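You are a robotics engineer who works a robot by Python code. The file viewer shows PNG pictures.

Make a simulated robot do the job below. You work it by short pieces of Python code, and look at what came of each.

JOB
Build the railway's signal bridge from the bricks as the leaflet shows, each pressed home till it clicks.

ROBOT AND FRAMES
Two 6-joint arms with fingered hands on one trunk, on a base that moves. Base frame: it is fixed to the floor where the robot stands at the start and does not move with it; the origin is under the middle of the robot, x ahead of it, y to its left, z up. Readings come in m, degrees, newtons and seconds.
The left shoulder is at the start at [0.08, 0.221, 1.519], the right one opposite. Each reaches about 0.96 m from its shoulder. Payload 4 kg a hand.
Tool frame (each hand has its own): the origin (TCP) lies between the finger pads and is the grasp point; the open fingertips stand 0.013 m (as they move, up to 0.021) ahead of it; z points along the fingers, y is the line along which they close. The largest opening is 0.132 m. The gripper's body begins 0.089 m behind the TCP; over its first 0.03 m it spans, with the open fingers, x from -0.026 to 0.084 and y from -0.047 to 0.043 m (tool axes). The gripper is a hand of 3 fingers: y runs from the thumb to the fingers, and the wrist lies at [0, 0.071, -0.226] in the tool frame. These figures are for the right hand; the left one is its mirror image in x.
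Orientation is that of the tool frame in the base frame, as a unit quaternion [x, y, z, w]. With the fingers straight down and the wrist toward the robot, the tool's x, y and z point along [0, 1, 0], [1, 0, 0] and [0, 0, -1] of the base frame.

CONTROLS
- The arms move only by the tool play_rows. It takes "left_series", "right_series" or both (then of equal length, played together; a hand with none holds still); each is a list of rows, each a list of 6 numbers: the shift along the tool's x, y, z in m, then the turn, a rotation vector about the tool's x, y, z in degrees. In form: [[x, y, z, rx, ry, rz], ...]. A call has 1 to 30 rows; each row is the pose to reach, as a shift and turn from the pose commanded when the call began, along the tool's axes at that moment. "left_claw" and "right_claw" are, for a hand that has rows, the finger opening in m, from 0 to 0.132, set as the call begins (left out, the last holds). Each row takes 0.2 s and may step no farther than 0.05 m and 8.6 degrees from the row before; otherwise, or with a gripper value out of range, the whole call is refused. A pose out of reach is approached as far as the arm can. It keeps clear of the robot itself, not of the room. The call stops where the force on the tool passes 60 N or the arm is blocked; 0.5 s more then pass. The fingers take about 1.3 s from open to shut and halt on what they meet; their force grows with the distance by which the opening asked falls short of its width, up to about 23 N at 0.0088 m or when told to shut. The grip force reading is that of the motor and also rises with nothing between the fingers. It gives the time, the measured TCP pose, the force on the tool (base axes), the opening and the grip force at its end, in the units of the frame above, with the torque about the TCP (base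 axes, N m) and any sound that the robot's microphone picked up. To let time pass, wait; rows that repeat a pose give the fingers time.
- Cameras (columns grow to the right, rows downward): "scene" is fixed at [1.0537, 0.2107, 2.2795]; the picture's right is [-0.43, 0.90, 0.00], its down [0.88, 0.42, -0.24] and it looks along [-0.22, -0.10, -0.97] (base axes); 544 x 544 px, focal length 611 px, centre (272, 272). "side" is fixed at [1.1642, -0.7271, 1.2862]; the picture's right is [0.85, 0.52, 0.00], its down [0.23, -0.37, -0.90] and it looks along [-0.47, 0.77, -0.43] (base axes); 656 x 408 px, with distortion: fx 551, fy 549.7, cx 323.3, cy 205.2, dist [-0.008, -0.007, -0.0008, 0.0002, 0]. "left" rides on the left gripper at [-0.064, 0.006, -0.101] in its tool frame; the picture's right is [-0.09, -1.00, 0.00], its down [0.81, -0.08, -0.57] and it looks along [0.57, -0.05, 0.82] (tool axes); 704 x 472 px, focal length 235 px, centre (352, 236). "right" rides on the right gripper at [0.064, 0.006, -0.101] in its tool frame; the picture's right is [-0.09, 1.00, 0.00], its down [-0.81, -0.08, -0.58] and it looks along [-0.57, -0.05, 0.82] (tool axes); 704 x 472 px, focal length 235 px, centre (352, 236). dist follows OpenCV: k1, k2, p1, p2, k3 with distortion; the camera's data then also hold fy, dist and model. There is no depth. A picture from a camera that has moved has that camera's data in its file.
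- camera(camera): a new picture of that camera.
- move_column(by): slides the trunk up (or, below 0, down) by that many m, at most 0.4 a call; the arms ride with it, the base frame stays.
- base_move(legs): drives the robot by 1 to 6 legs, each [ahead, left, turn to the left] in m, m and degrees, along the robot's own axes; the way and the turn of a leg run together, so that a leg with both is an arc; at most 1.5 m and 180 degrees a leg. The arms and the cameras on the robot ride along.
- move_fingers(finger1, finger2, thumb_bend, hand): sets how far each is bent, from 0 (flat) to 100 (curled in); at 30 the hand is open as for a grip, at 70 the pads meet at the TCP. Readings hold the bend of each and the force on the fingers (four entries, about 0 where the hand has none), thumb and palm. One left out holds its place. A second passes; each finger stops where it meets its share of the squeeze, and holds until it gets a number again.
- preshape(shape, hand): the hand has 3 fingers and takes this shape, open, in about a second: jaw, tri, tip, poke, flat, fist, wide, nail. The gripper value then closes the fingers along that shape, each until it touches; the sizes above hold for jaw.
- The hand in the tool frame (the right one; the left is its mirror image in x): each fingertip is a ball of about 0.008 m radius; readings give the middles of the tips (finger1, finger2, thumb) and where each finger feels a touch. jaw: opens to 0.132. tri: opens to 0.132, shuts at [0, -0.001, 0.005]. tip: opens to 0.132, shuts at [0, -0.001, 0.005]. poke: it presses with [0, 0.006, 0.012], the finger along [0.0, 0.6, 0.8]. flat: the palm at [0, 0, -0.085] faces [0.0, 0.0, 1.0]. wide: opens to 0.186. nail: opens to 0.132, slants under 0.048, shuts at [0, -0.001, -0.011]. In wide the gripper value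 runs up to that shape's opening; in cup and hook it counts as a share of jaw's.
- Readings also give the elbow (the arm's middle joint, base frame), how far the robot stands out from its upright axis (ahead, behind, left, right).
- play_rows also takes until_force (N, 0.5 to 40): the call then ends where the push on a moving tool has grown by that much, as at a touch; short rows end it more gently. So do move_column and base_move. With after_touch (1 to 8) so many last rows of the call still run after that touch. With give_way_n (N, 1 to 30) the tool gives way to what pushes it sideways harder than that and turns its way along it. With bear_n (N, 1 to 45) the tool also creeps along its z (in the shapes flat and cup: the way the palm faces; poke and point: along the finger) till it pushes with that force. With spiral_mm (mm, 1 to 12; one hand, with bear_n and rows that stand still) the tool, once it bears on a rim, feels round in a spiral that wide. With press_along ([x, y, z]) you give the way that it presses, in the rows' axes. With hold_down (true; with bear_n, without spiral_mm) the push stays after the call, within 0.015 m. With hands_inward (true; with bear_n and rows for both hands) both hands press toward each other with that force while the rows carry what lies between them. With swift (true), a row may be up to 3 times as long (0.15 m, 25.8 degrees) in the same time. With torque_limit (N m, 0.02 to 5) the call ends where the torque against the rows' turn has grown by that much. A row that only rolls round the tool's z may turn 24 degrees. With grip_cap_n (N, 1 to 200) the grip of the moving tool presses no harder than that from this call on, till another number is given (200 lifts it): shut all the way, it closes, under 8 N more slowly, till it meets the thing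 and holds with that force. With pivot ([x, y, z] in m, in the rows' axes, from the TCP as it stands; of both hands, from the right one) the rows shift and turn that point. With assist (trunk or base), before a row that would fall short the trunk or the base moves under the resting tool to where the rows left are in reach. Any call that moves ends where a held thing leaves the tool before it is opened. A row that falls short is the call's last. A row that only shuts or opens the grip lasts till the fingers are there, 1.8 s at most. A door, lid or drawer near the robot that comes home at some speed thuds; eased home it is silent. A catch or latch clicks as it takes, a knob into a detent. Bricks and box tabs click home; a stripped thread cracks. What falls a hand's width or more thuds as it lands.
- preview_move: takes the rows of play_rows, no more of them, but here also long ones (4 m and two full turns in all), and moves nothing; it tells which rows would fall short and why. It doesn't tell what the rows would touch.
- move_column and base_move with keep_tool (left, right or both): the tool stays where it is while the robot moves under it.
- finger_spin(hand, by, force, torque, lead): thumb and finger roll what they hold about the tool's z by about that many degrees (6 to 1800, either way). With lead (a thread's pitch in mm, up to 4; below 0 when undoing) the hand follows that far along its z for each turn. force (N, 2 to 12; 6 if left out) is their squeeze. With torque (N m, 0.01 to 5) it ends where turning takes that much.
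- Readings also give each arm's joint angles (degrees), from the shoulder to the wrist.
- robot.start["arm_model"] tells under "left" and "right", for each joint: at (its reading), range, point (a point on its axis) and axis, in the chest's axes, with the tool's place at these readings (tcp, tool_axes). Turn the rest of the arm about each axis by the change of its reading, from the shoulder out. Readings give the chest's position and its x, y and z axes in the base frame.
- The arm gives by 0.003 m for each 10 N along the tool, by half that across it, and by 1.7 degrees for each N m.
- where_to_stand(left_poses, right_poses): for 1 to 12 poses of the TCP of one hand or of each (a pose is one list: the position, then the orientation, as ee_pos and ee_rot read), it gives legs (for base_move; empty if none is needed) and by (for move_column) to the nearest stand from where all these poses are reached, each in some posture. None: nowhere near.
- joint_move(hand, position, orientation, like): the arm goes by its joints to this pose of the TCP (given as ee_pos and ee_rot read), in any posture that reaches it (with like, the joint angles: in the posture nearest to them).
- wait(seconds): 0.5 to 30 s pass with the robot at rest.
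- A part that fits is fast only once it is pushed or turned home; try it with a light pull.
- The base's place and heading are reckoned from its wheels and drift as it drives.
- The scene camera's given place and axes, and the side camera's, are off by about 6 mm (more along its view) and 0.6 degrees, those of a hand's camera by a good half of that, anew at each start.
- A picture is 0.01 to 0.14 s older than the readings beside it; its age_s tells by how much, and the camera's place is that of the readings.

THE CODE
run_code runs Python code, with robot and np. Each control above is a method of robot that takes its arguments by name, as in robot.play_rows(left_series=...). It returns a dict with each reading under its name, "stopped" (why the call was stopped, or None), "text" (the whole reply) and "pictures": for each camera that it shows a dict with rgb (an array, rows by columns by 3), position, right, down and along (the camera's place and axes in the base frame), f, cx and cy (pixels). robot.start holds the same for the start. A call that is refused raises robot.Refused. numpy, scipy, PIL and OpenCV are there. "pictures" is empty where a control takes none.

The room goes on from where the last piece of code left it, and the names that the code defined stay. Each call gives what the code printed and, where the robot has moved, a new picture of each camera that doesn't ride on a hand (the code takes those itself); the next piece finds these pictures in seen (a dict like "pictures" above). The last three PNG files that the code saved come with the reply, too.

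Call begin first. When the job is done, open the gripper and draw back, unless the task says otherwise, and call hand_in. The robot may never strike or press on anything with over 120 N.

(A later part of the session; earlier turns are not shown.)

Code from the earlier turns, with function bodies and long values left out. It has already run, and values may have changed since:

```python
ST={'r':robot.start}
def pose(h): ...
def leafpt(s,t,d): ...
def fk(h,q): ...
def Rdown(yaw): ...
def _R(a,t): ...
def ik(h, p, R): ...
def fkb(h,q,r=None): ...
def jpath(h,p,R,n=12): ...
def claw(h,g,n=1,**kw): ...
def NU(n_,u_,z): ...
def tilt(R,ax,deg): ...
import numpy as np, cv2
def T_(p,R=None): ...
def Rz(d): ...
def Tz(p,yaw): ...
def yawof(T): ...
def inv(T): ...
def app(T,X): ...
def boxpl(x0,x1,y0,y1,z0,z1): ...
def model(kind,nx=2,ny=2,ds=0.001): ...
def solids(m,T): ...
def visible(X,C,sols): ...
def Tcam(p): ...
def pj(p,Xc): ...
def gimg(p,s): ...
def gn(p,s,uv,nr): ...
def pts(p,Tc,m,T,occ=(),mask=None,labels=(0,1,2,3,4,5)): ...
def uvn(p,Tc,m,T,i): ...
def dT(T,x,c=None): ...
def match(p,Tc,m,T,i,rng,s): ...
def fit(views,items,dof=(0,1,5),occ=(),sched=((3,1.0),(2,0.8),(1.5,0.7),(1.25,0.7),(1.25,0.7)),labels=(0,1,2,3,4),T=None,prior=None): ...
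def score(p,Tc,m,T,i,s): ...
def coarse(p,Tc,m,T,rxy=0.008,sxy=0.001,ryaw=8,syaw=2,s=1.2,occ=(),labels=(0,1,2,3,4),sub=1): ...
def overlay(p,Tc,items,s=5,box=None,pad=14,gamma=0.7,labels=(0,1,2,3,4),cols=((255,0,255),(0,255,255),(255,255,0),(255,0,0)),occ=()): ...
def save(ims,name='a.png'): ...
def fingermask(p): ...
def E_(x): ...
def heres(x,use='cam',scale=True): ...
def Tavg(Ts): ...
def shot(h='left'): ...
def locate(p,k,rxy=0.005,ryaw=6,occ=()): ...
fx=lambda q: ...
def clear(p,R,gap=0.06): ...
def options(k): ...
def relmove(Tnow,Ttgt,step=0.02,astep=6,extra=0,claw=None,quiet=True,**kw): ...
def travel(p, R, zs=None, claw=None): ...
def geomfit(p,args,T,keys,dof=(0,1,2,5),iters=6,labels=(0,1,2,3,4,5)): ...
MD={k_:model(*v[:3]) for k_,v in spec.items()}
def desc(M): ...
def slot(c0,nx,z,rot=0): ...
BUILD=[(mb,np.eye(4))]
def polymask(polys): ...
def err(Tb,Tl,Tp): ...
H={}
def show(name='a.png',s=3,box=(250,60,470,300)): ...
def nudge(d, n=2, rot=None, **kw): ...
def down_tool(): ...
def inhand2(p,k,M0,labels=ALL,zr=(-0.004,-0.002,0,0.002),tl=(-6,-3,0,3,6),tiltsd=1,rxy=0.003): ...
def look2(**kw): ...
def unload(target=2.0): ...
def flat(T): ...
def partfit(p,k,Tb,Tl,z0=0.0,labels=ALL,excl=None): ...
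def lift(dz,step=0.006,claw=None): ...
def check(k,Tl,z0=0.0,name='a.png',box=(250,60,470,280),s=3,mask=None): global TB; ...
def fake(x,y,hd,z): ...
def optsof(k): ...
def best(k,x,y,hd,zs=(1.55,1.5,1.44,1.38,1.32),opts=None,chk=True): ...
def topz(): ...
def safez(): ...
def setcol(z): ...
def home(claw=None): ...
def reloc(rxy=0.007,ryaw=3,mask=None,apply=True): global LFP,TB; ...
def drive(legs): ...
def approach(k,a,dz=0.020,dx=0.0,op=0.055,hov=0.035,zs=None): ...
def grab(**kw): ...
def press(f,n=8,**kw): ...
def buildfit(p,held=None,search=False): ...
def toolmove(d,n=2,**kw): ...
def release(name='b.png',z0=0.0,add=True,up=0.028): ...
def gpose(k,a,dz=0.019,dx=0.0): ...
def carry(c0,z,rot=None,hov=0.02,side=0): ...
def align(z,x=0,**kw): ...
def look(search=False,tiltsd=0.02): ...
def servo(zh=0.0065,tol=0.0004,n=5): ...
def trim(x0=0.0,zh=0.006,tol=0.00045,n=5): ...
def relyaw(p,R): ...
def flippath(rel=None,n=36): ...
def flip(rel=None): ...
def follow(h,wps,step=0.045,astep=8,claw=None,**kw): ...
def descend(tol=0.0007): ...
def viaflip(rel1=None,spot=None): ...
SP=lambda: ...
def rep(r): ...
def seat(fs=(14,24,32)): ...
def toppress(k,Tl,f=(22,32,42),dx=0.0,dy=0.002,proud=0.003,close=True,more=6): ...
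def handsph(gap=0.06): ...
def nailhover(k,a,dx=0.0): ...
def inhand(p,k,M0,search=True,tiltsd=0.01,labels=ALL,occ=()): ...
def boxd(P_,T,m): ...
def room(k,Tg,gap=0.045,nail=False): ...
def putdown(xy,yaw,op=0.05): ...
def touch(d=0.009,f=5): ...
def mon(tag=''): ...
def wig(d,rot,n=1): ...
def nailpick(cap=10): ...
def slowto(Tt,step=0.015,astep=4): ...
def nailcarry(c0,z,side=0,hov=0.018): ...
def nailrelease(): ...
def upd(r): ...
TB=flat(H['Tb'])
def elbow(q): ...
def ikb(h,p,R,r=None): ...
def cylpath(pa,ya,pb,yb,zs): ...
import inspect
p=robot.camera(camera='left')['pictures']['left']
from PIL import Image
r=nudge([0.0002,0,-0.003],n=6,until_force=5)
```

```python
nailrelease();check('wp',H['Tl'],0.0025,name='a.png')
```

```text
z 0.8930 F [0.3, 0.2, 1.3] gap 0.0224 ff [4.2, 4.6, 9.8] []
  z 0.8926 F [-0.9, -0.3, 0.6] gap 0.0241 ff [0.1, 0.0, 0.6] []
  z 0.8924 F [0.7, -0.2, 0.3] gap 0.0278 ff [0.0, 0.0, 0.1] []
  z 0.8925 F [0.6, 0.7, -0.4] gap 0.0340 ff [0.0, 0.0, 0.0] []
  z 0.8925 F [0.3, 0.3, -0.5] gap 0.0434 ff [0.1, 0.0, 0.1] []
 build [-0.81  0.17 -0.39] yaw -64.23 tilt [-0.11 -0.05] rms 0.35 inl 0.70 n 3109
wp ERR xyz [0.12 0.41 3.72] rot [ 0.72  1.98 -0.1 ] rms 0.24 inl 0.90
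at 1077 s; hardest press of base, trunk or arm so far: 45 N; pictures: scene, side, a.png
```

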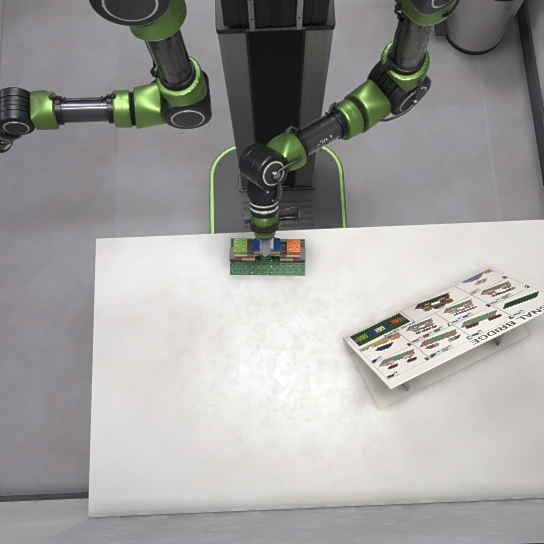

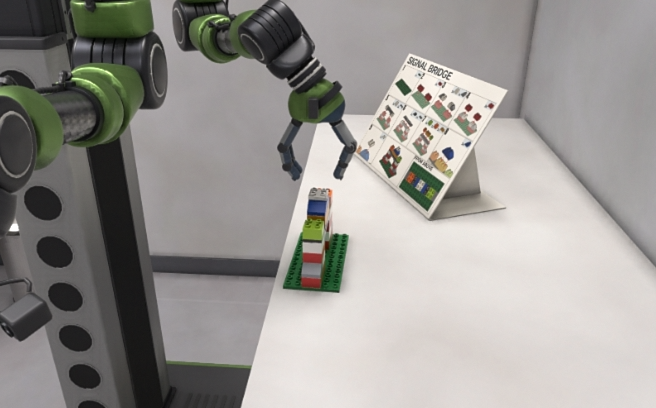

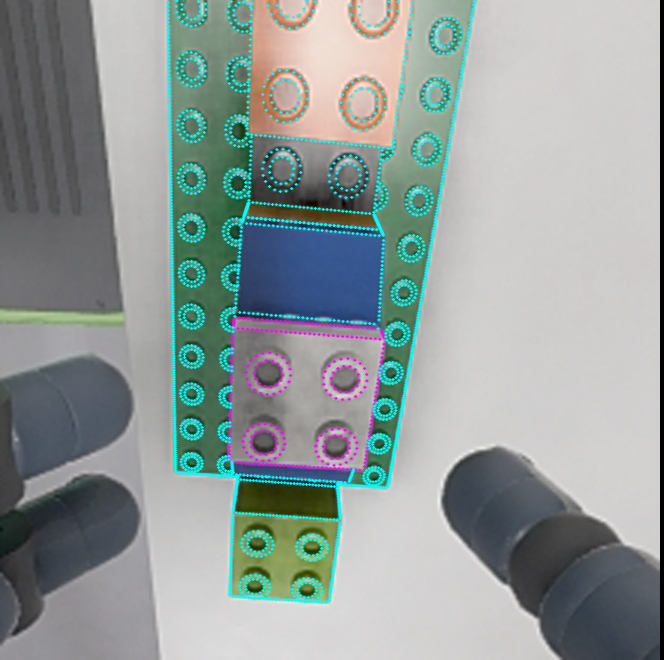

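```python
ok=toppress('wp',H['Tl'],f=(16,24,32));print('click',ok)
lift(0.028,0.004);claw('left',0.055,2);check('wp',H['Tl'],name='a.png')
```

```text
z 0.9124 F [0.7, -0.8, 1.1] gap 0.0000 ff [0.0, 0.1, 0.1] ['stopped in row 13 (left hand): the force on the tool changed']
  z 0.9084 F [-2.8, 0.9, 17.6] gap 0.0000 ff [0.0, 0.1, 0.1] ['heard: click']
  z 0.9084 F [-1.4, 3.2, 22.8] gap 0.0000 ff [0.0, 0.0, 0.0] []
click True
 build [1.08 1.37 0.37] yaw -64.37 tilt [-0.07 -0.08] rms 0.33 inl 0.72 n 2932
wp ERR xyz [0.02 0.94 1.21] rot [0.56 0.41 0.33] rms 0.24 inl 0.86
at 1090 s; hardest press of base, trunk or arm so far: 45 N; pictures: scene, side, a.png
```

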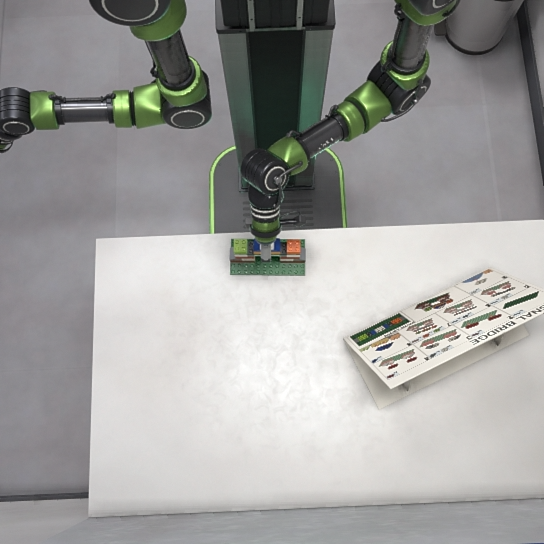

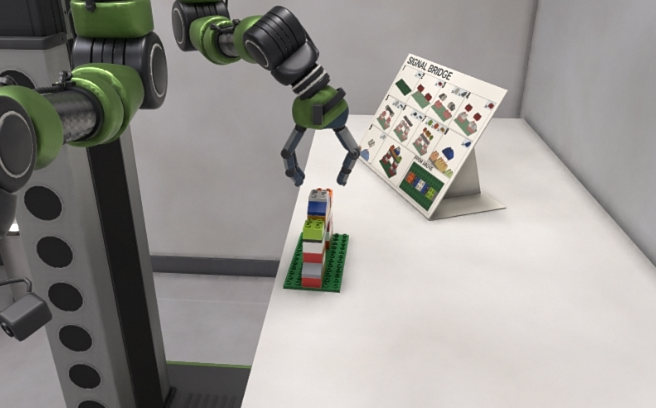

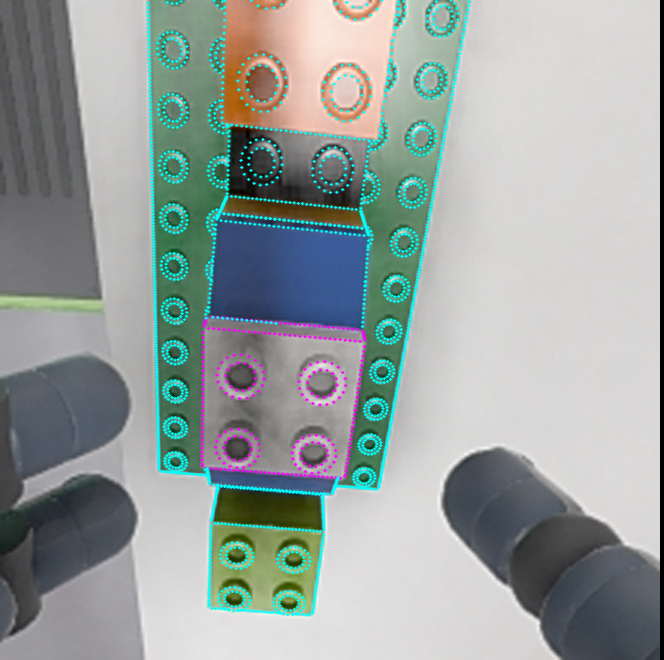

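```python
BUILD.append((MD['wp'],H['Tl']))
lift(0.04,0.02)
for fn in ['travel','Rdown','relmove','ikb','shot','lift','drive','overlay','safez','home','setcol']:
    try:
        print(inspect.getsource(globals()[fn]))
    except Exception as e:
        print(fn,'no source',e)
r=ST['r'];print({k:r[k] for k in r if k not in('pictures','text')})
print(TB,len(BUILD))
```

```text
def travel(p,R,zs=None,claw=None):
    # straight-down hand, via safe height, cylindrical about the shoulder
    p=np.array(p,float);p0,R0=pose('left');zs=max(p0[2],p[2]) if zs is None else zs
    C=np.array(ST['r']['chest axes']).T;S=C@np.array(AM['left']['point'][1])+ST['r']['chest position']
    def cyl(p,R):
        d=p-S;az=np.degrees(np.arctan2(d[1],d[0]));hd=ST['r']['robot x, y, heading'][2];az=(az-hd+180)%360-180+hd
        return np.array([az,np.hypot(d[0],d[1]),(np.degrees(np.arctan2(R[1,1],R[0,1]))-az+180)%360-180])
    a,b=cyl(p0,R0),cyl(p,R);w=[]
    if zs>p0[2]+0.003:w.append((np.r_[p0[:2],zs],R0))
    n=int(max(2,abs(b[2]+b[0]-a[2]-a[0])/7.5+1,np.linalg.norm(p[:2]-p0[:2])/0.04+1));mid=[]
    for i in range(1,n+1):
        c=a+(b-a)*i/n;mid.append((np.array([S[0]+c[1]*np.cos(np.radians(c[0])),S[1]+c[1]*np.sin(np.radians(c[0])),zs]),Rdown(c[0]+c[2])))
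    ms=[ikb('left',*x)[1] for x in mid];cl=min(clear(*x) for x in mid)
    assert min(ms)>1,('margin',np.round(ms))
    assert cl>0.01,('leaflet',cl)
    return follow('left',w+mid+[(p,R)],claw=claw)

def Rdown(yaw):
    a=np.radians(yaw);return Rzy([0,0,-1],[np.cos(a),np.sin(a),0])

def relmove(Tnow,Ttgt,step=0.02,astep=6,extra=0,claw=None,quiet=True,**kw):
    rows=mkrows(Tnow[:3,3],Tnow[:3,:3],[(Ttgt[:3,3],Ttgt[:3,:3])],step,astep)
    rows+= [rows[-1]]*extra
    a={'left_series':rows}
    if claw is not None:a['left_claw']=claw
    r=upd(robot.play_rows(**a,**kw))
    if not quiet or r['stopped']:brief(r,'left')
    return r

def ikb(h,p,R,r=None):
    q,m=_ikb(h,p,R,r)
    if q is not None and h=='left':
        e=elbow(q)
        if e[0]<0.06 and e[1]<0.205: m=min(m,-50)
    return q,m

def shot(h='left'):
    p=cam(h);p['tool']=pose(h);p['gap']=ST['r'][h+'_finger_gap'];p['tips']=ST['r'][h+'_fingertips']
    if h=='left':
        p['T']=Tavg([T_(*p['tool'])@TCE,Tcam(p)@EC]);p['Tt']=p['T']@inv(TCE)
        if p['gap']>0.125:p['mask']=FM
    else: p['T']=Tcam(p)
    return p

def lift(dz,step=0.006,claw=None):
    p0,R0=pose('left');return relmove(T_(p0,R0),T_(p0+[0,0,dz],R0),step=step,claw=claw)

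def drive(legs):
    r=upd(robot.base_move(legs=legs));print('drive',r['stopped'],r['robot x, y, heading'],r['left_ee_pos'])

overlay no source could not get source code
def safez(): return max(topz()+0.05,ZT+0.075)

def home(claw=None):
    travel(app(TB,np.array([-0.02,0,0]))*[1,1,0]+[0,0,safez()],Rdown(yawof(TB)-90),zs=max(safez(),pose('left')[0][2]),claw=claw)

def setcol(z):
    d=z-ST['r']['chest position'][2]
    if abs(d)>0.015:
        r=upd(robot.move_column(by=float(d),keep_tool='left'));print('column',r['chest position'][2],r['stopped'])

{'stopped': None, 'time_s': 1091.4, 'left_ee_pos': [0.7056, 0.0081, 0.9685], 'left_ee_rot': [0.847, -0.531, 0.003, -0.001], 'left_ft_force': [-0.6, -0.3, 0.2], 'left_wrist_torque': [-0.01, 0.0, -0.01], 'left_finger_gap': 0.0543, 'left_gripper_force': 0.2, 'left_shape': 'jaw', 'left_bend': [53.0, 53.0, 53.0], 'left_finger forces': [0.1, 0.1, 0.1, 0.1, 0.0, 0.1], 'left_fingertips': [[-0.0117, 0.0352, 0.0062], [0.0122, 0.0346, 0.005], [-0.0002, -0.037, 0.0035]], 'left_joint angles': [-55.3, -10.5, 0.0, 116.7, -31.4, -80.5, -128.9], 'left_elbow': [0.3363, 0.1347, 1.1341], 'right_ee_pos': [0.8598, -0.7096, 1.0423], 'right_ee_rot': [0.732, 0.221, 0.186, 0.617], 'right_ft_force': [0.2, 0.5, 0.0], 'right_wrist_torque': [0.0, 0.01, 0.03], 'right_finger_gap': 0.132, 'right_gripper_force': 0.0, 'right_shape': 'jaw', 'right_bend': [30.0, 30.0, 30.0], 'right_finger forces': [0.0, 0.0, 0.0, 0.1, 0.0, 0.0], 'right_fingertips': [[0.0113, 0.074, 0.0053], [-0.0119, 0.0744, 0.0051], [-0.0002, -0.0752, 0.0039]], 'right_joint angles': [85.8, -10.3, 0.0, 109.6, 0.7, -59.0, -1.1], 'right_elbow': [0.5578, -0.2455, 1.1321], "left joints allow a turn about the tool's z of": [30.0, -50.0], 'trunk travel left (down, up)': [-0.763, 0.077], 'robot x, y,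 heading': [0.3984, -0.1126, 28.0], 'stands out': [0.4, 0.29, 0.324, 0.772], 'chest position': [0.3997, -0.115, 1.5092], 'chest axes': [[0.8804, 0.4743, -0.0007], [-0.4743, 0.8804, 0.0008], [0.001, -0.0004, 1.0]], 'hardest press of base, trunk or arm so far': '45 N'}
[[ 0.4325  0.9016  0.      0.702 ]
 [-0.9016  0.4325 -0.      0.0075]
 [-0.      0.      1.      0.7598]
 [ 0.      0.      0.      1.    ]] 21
at 1091 s; hardest press of base, trunk or arm so far: 45 N; pictures: scene, side
```

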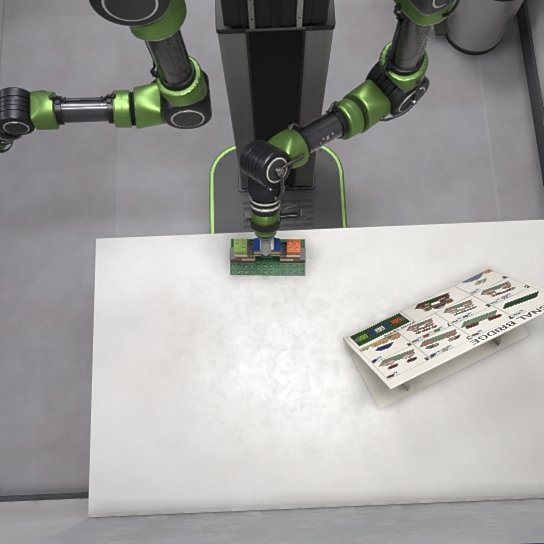

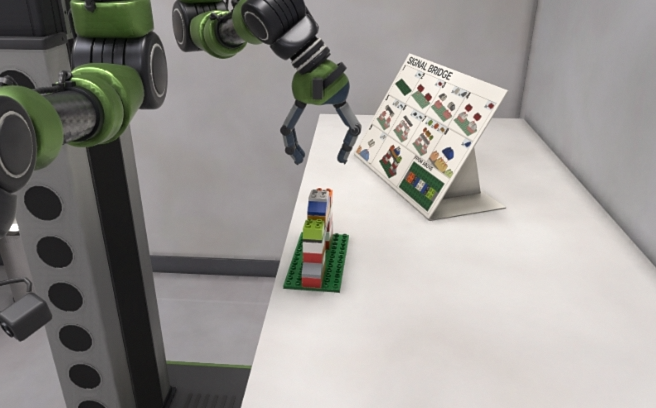

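```python
pt=app(TB,np.array([-0.07,0.15,0]))*[1,1,0]+[0,0,0.835]
for dy in (0,-20,-35,20):
    R=Rdown(yawof(TB)-90+dy)
    print(dy,ikb('left',pt,R)[1],ikb('left',pt*[1,1,0]+[0,0,0.9685],R)[1],clear(pt,R))
print(yawof(TB),pose('left')[1],Rdown(yawof(TB)-90))
```

```text
0 28.706012356751188 19.729530331396205 0.135471236332605
-20 -2.948997066797034 -4.267760764232008 0.12173252587780986
-35 12.123315936058162 6.812297318010252 0.11489127183559916
20 53.36913687351138 35.93788444828242 0.12392414338329207
-64.3707273547745 [[ 0.4357 -0.9001  0.0061]
 [-0.9001 -0.4357 -0.0015]
 [ 0.004  -0.0049 -1.    ]] [[ 0.4325 -0.9016  0.    ]
 [-0.9016 -0.4325  0.    ]
 [ 0.      0.     -1.    ]]
at 1091 s; hardest press of base, trunk or arm so far: 45 N; pictures: none, as the robot has not moved
```

```python
travel(pt,Rdown(yawof(TB)-90),zs=0.9685,claw=0.03)
p=shot()
im=Image.fromarray(p['rgb']);im.resize((1408,944),Image.LANCZOS).save('a.png')
print(pose('left')[0],ST['r']['left_elbow'],ST['r']['stopped'])
```

```text
t=1093.6 stop=None pos=[0.8066 0.1365 0.8335] F=[-0.1, -0.1, -0.5] gap=0.03 gf=0.0 J=[-30.2, 0.4, 0.0, 83.3, -22.9, -49.2, -143.0] {}
[0.8066 0.1365 0.8335] [0.4034, 0.1164, 1.1335] None
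at 1094 s; hardest press of base, trunk or arm so far: 45 N; pictures: scene, side, a.png
```

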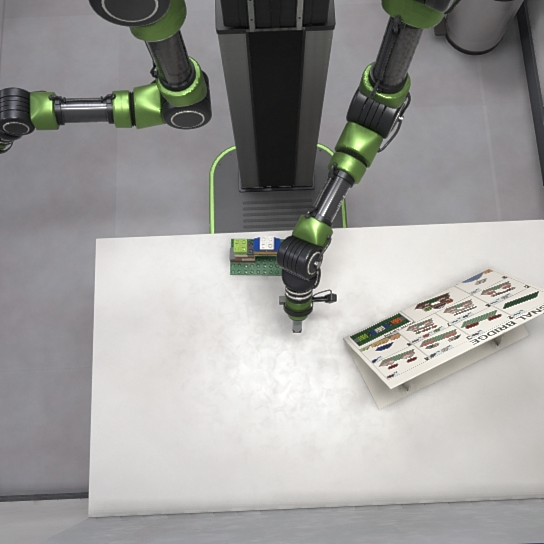

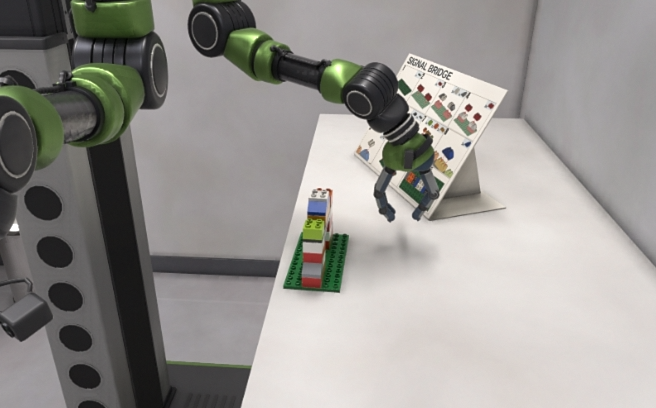

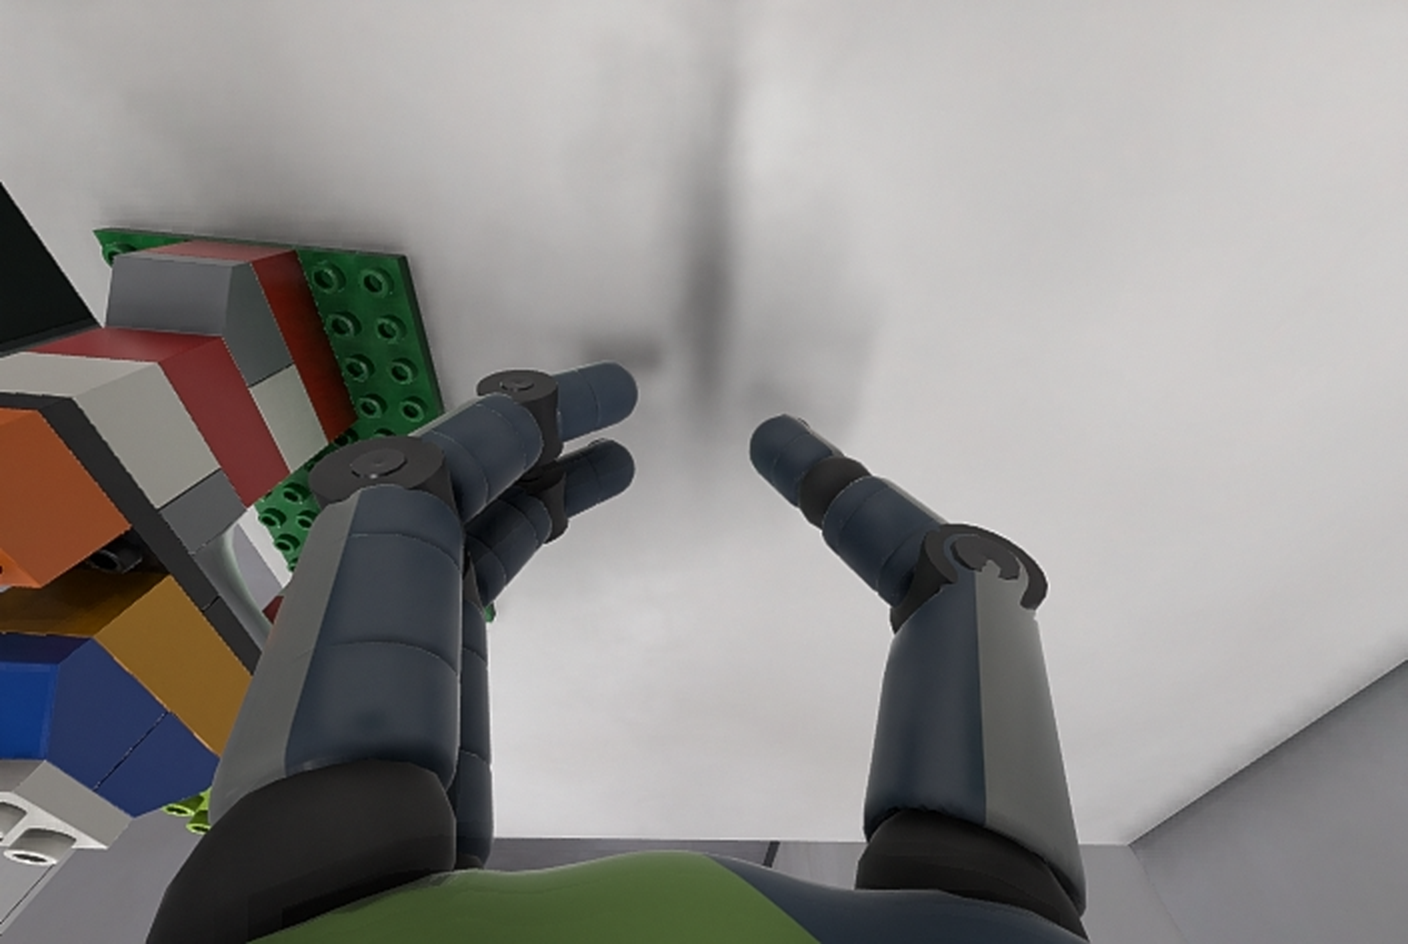

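```python
pt2=app(TB,np.array([0.06,0.155,0]))*[1,1,0]+[0,0,0.85]
print(ikb('left',pt2,Rdown(yawof(TB)-90))[1])
travel(pt2,Rdown(yawof(TB)-90),zs=0.85)
p=shot()
Image.fromarray(p['rgb']).resize((1408,944),Image.LANCZOS).save('a.png')
print(pose('left')[0],ST['r']['left_elbow'],ST['r']['stopped'])
```

```text
45.067729231958154
t=1095.4 stop=None pos=[0.8672 0.0215 0.8504] F=[0.5, 0.7, 0.5] gap=0.03 gf=0.1 J=[-44.3, 13.0, 0.0, 70.6, -30.7, -55.7, -127.3] {}
[0.8672 0.0215 0.8504] [0.4824, 0.0839, 1.1529] None
at 1095 s; hardest press of base, trunk or arm so far: 45 N; pictures: scene, side, a.png
```

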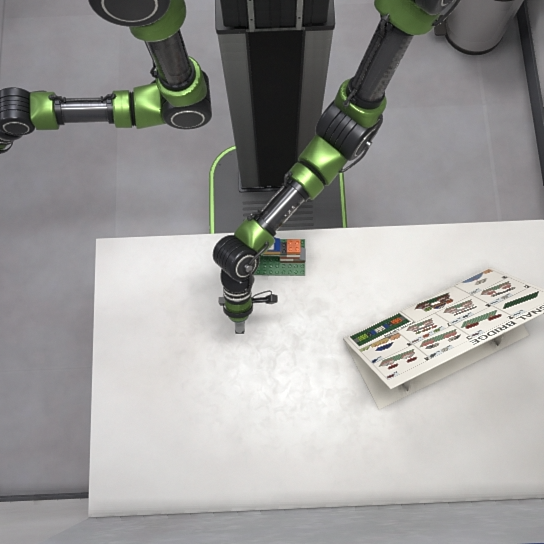

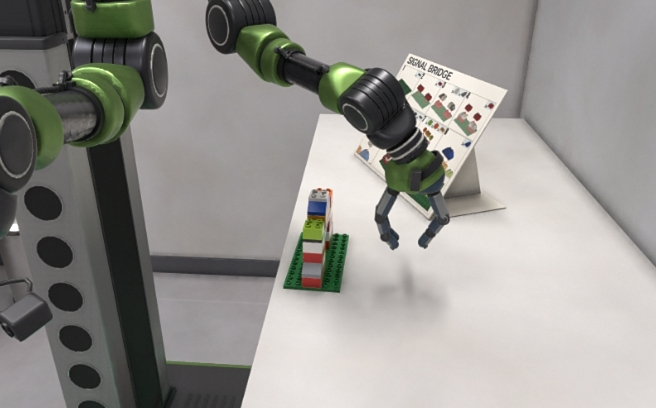

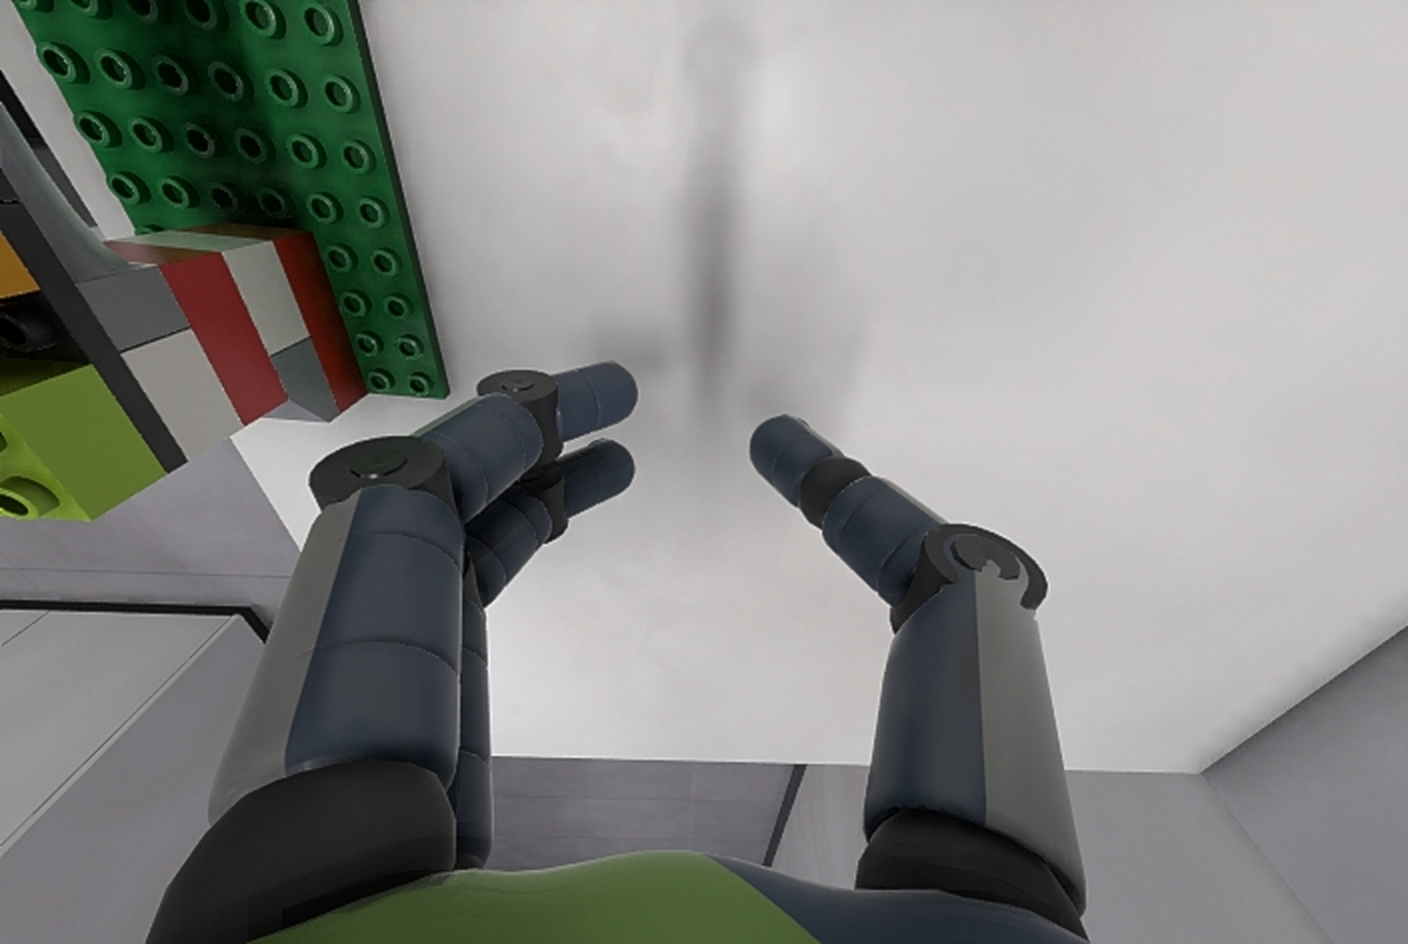

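```python
lift(0.16,0.03);claw('left',0.132,3)
print(pose('left')[0],ST['r']['left_elbow'],ST['r']['left_finger_gap'])
import os,glob
print(os.getcwd(),[(f,os.path.getsize(f)) for f in glob.glob('*')])
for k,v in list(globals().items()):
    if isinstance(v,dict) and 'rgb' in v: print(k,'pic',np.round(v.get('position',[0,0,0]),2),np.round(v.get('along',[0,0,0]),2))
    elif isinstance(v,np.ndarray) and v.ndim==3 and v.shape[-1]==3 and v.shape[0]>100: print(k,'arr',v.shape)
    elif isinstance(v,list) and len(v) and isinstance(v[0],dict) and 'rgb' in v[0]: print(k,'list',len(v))
```

```text
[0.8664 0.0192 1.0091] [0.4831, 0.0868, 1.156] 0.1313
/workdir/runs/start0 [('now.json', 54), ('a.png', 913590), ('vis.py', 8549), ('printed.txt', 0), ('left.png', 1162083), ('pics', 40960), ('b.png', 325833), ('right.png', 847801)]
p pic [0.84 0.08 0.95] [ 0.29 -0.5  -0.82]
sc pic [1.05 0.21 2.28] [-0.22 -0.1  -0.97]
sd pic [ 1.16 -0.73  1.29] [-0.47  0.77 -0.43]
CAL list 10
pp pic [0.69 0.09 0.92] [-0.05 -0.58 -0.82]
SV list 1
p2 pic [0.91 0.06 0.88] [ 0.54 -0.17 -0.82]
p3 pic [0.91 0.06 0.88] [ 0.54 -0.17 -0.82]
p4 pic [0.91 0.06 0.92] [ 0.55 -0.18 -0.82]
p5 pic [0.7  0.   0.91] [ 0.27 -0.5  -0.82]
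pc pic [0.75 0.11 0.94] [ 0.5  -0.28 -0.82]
at 1099 s; hardest press of base, trunk or arm so far: 45 N; pictures: scene, side
```

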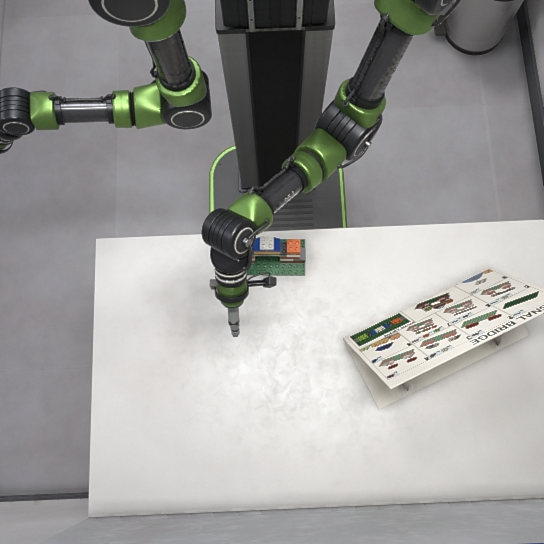

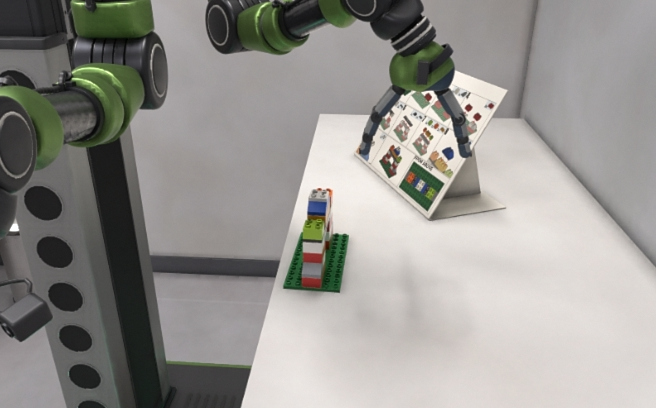

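```python
p0,R0=pose('left')
pt3=app(TB,np.array([-0.06,0.13,0]))*[1,1,0]+[0,0,1.12]
print([round(ikb('left',np.r_[p0[:2],z],R0)[1],1) for z in (1.05,1.09,1.12)],ikb('left',pt3,Rdown(yawof(TB)-90))[1])
r=upd(robot.move_column(by=0.06));print(r['stopped'],r['left_ee_pos'])
lift(0.06,0.02)
r=upd(robot.wait(seconds=2));print(r['left_ee_pos'],r['left_finger_gap'],r['right_finger_gap'],r['left_elbow'],r['text'][-300:])
sd_=robot.camera(camera='side')['pictures']['side']['rgb'];sc_=robot.camera(camera='scene')['pictures']['scene']['rgb']
A=Image.fromarray(sd_[40:300,260:520]).resize((1040,1040),Image.LANCZOS);A.save('a.png')
Image.fromarray(sc_[215:415,215:544]).rotate(180).resize((1316,800),Image.LANCZOS).save('b.png')
pl=shot();Image.fromarray(pl['rgb']).resize((1408,944),Image.LANCZOS).save('left.png')
```

```text
[np.float64(28.5), np.float64(24.6), np.float64(20.5)] 13.976397060241624
None [0.8661, 0.0191, 1.0678]
[0.867, 0.0177, 1.129] 0.1313 0.132 [0.496, 0.0784, 1.221] l left (down, up): [-0.823, 0.017]
robot x, y, heading: [0.3984, -0.1126, 28.0]
stands out: [0.561, 0.29, 0.32, 0.772]
chest position: [0.4019, -0.1156, 1.5691]
chest axes: [[0.8804, 0.4743, -0.0013], [-0.4743, 0.8804, 0.0013], [0.0017, -0.0005, 1.0]]
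hardest press of base, trunk or arm so far: 45 N
at 1103 s; hardest press of base, trunk or arm so far: 45 N; pictures: scene, side, a.png, b.png, left.png
```

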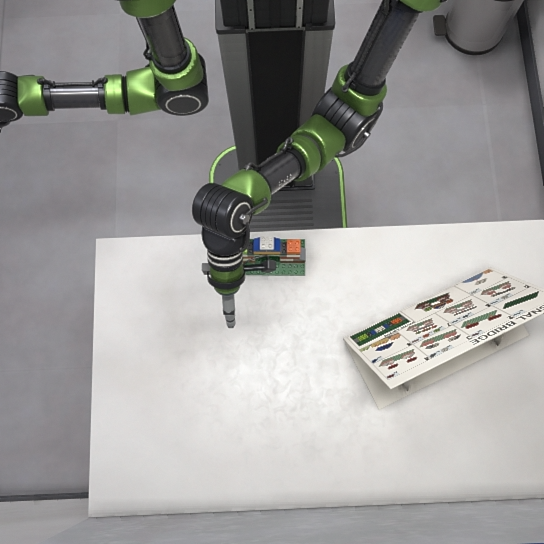

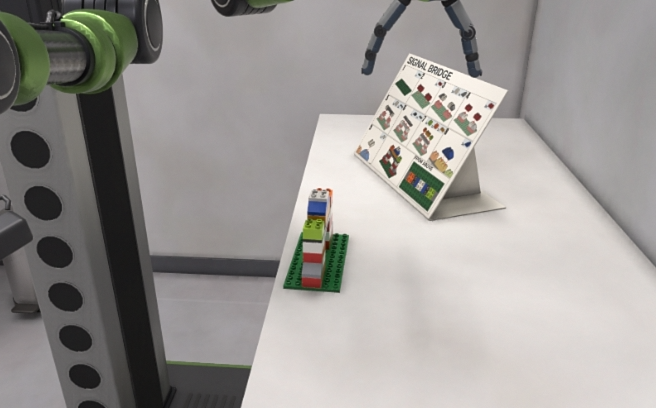

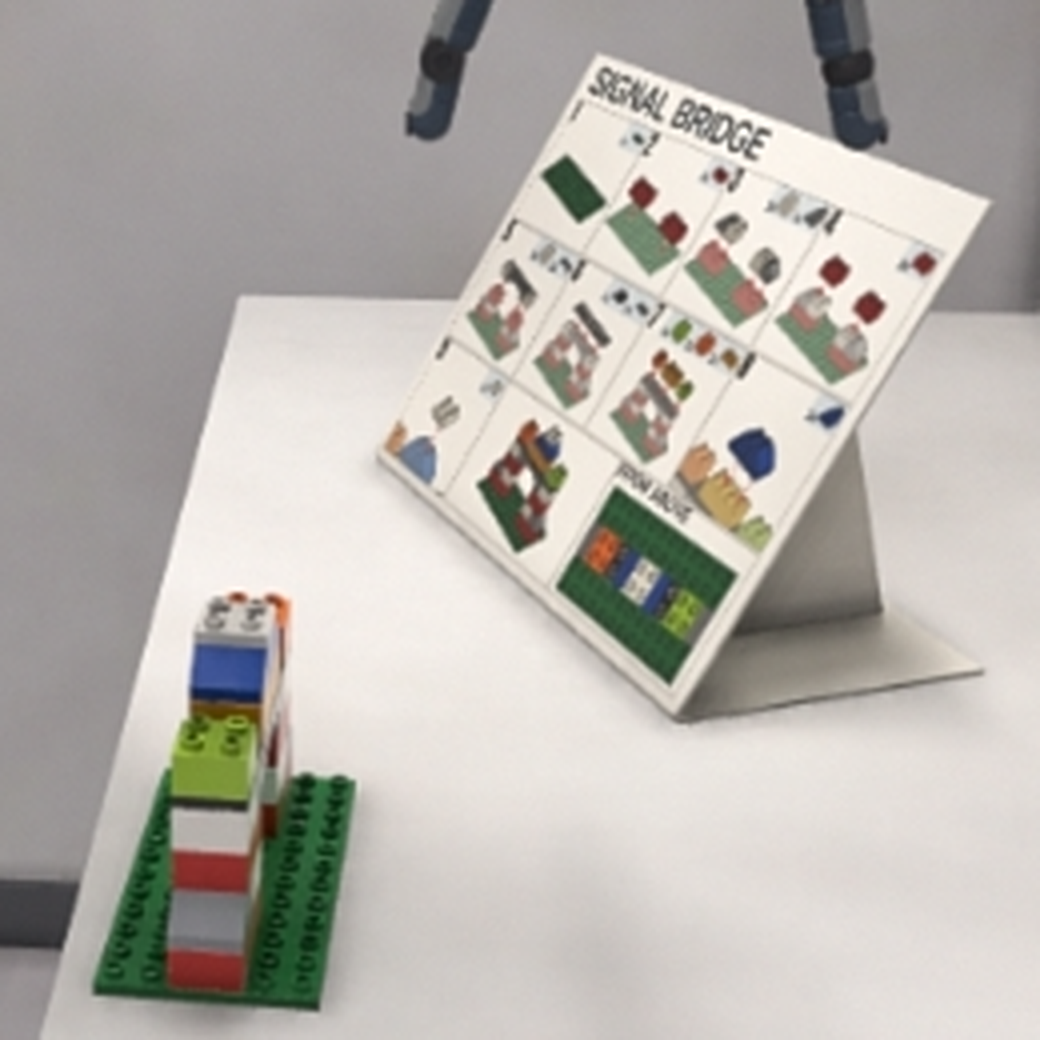

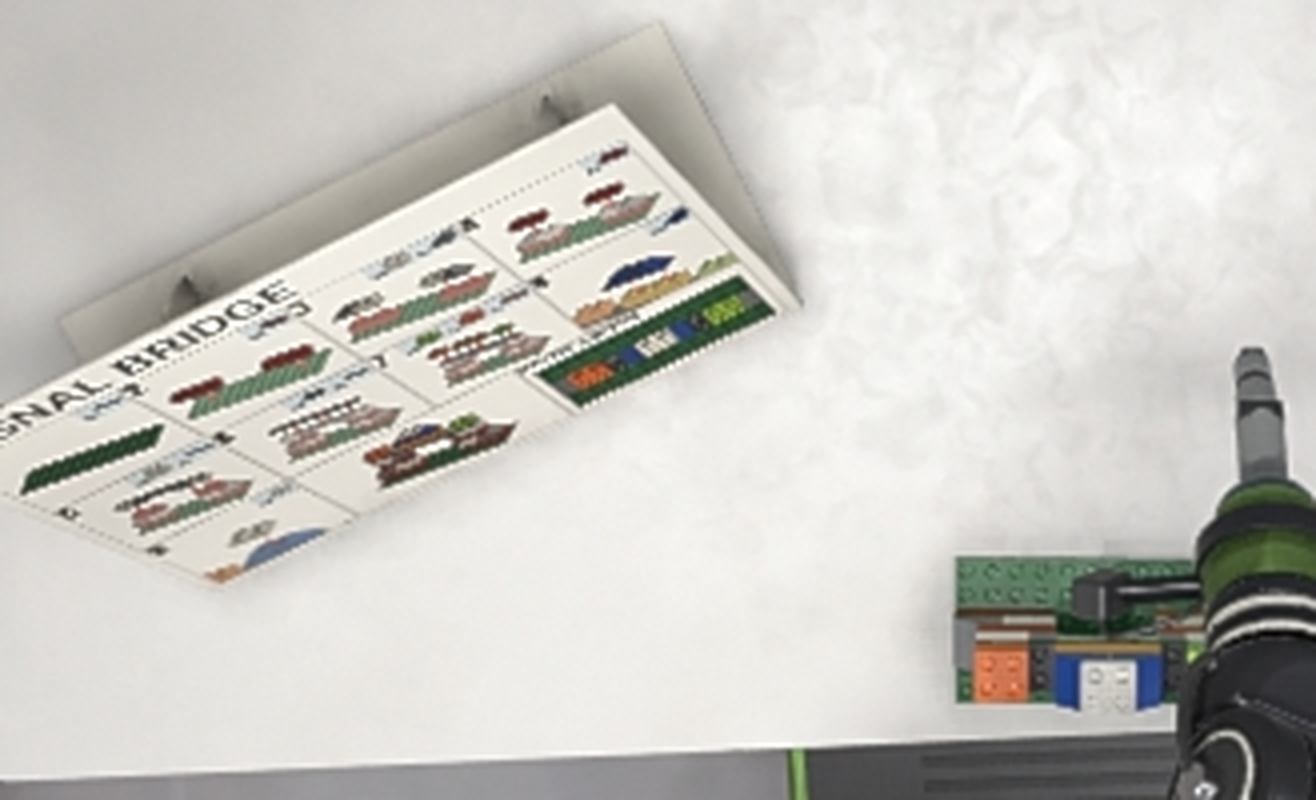

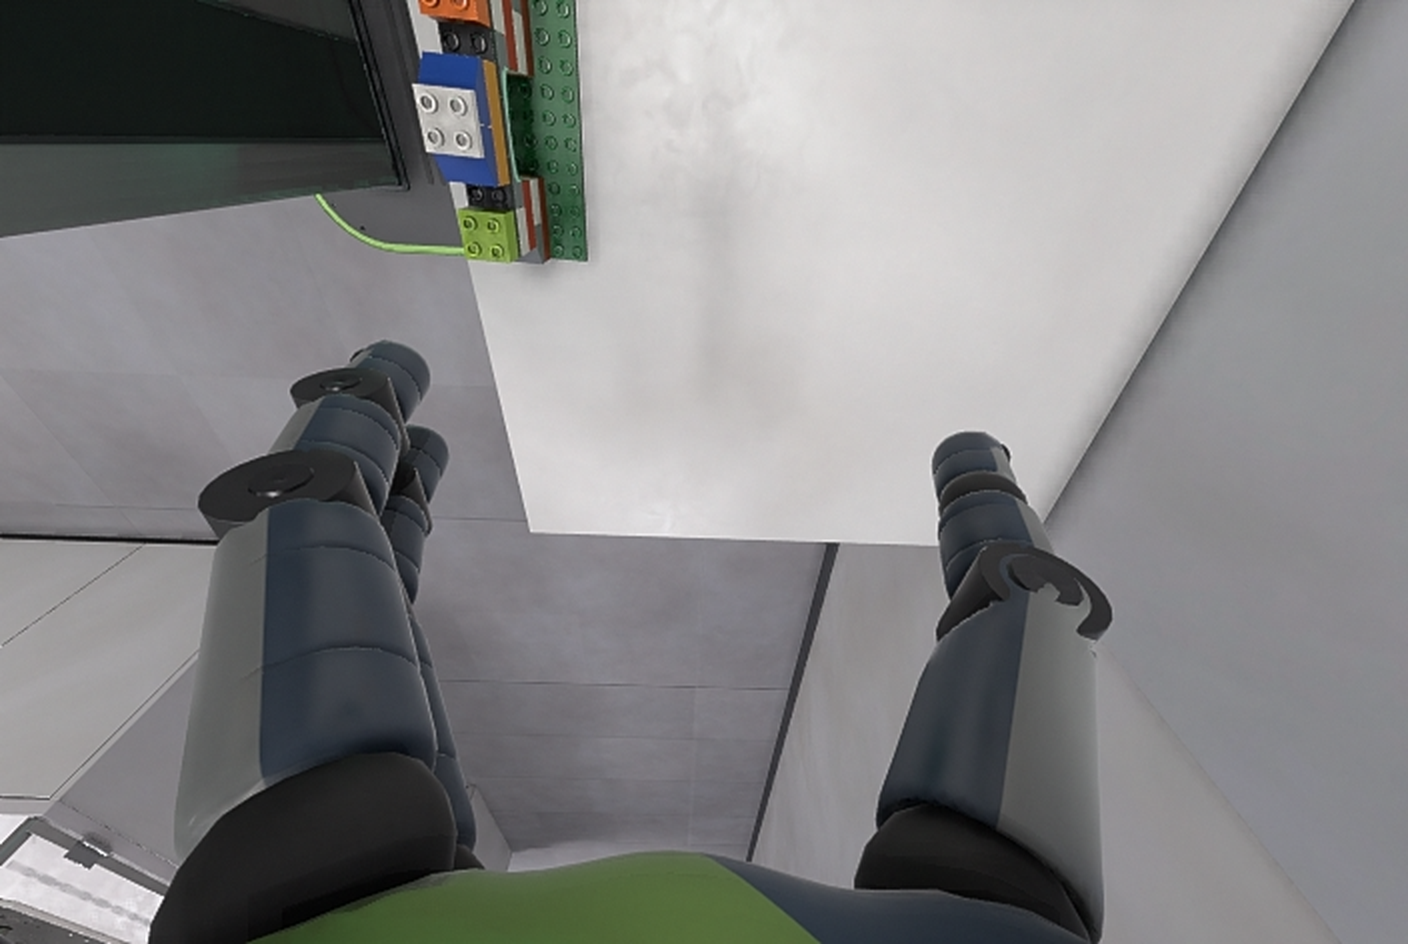

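Request:
hand_in()

```text
Handed in.
```

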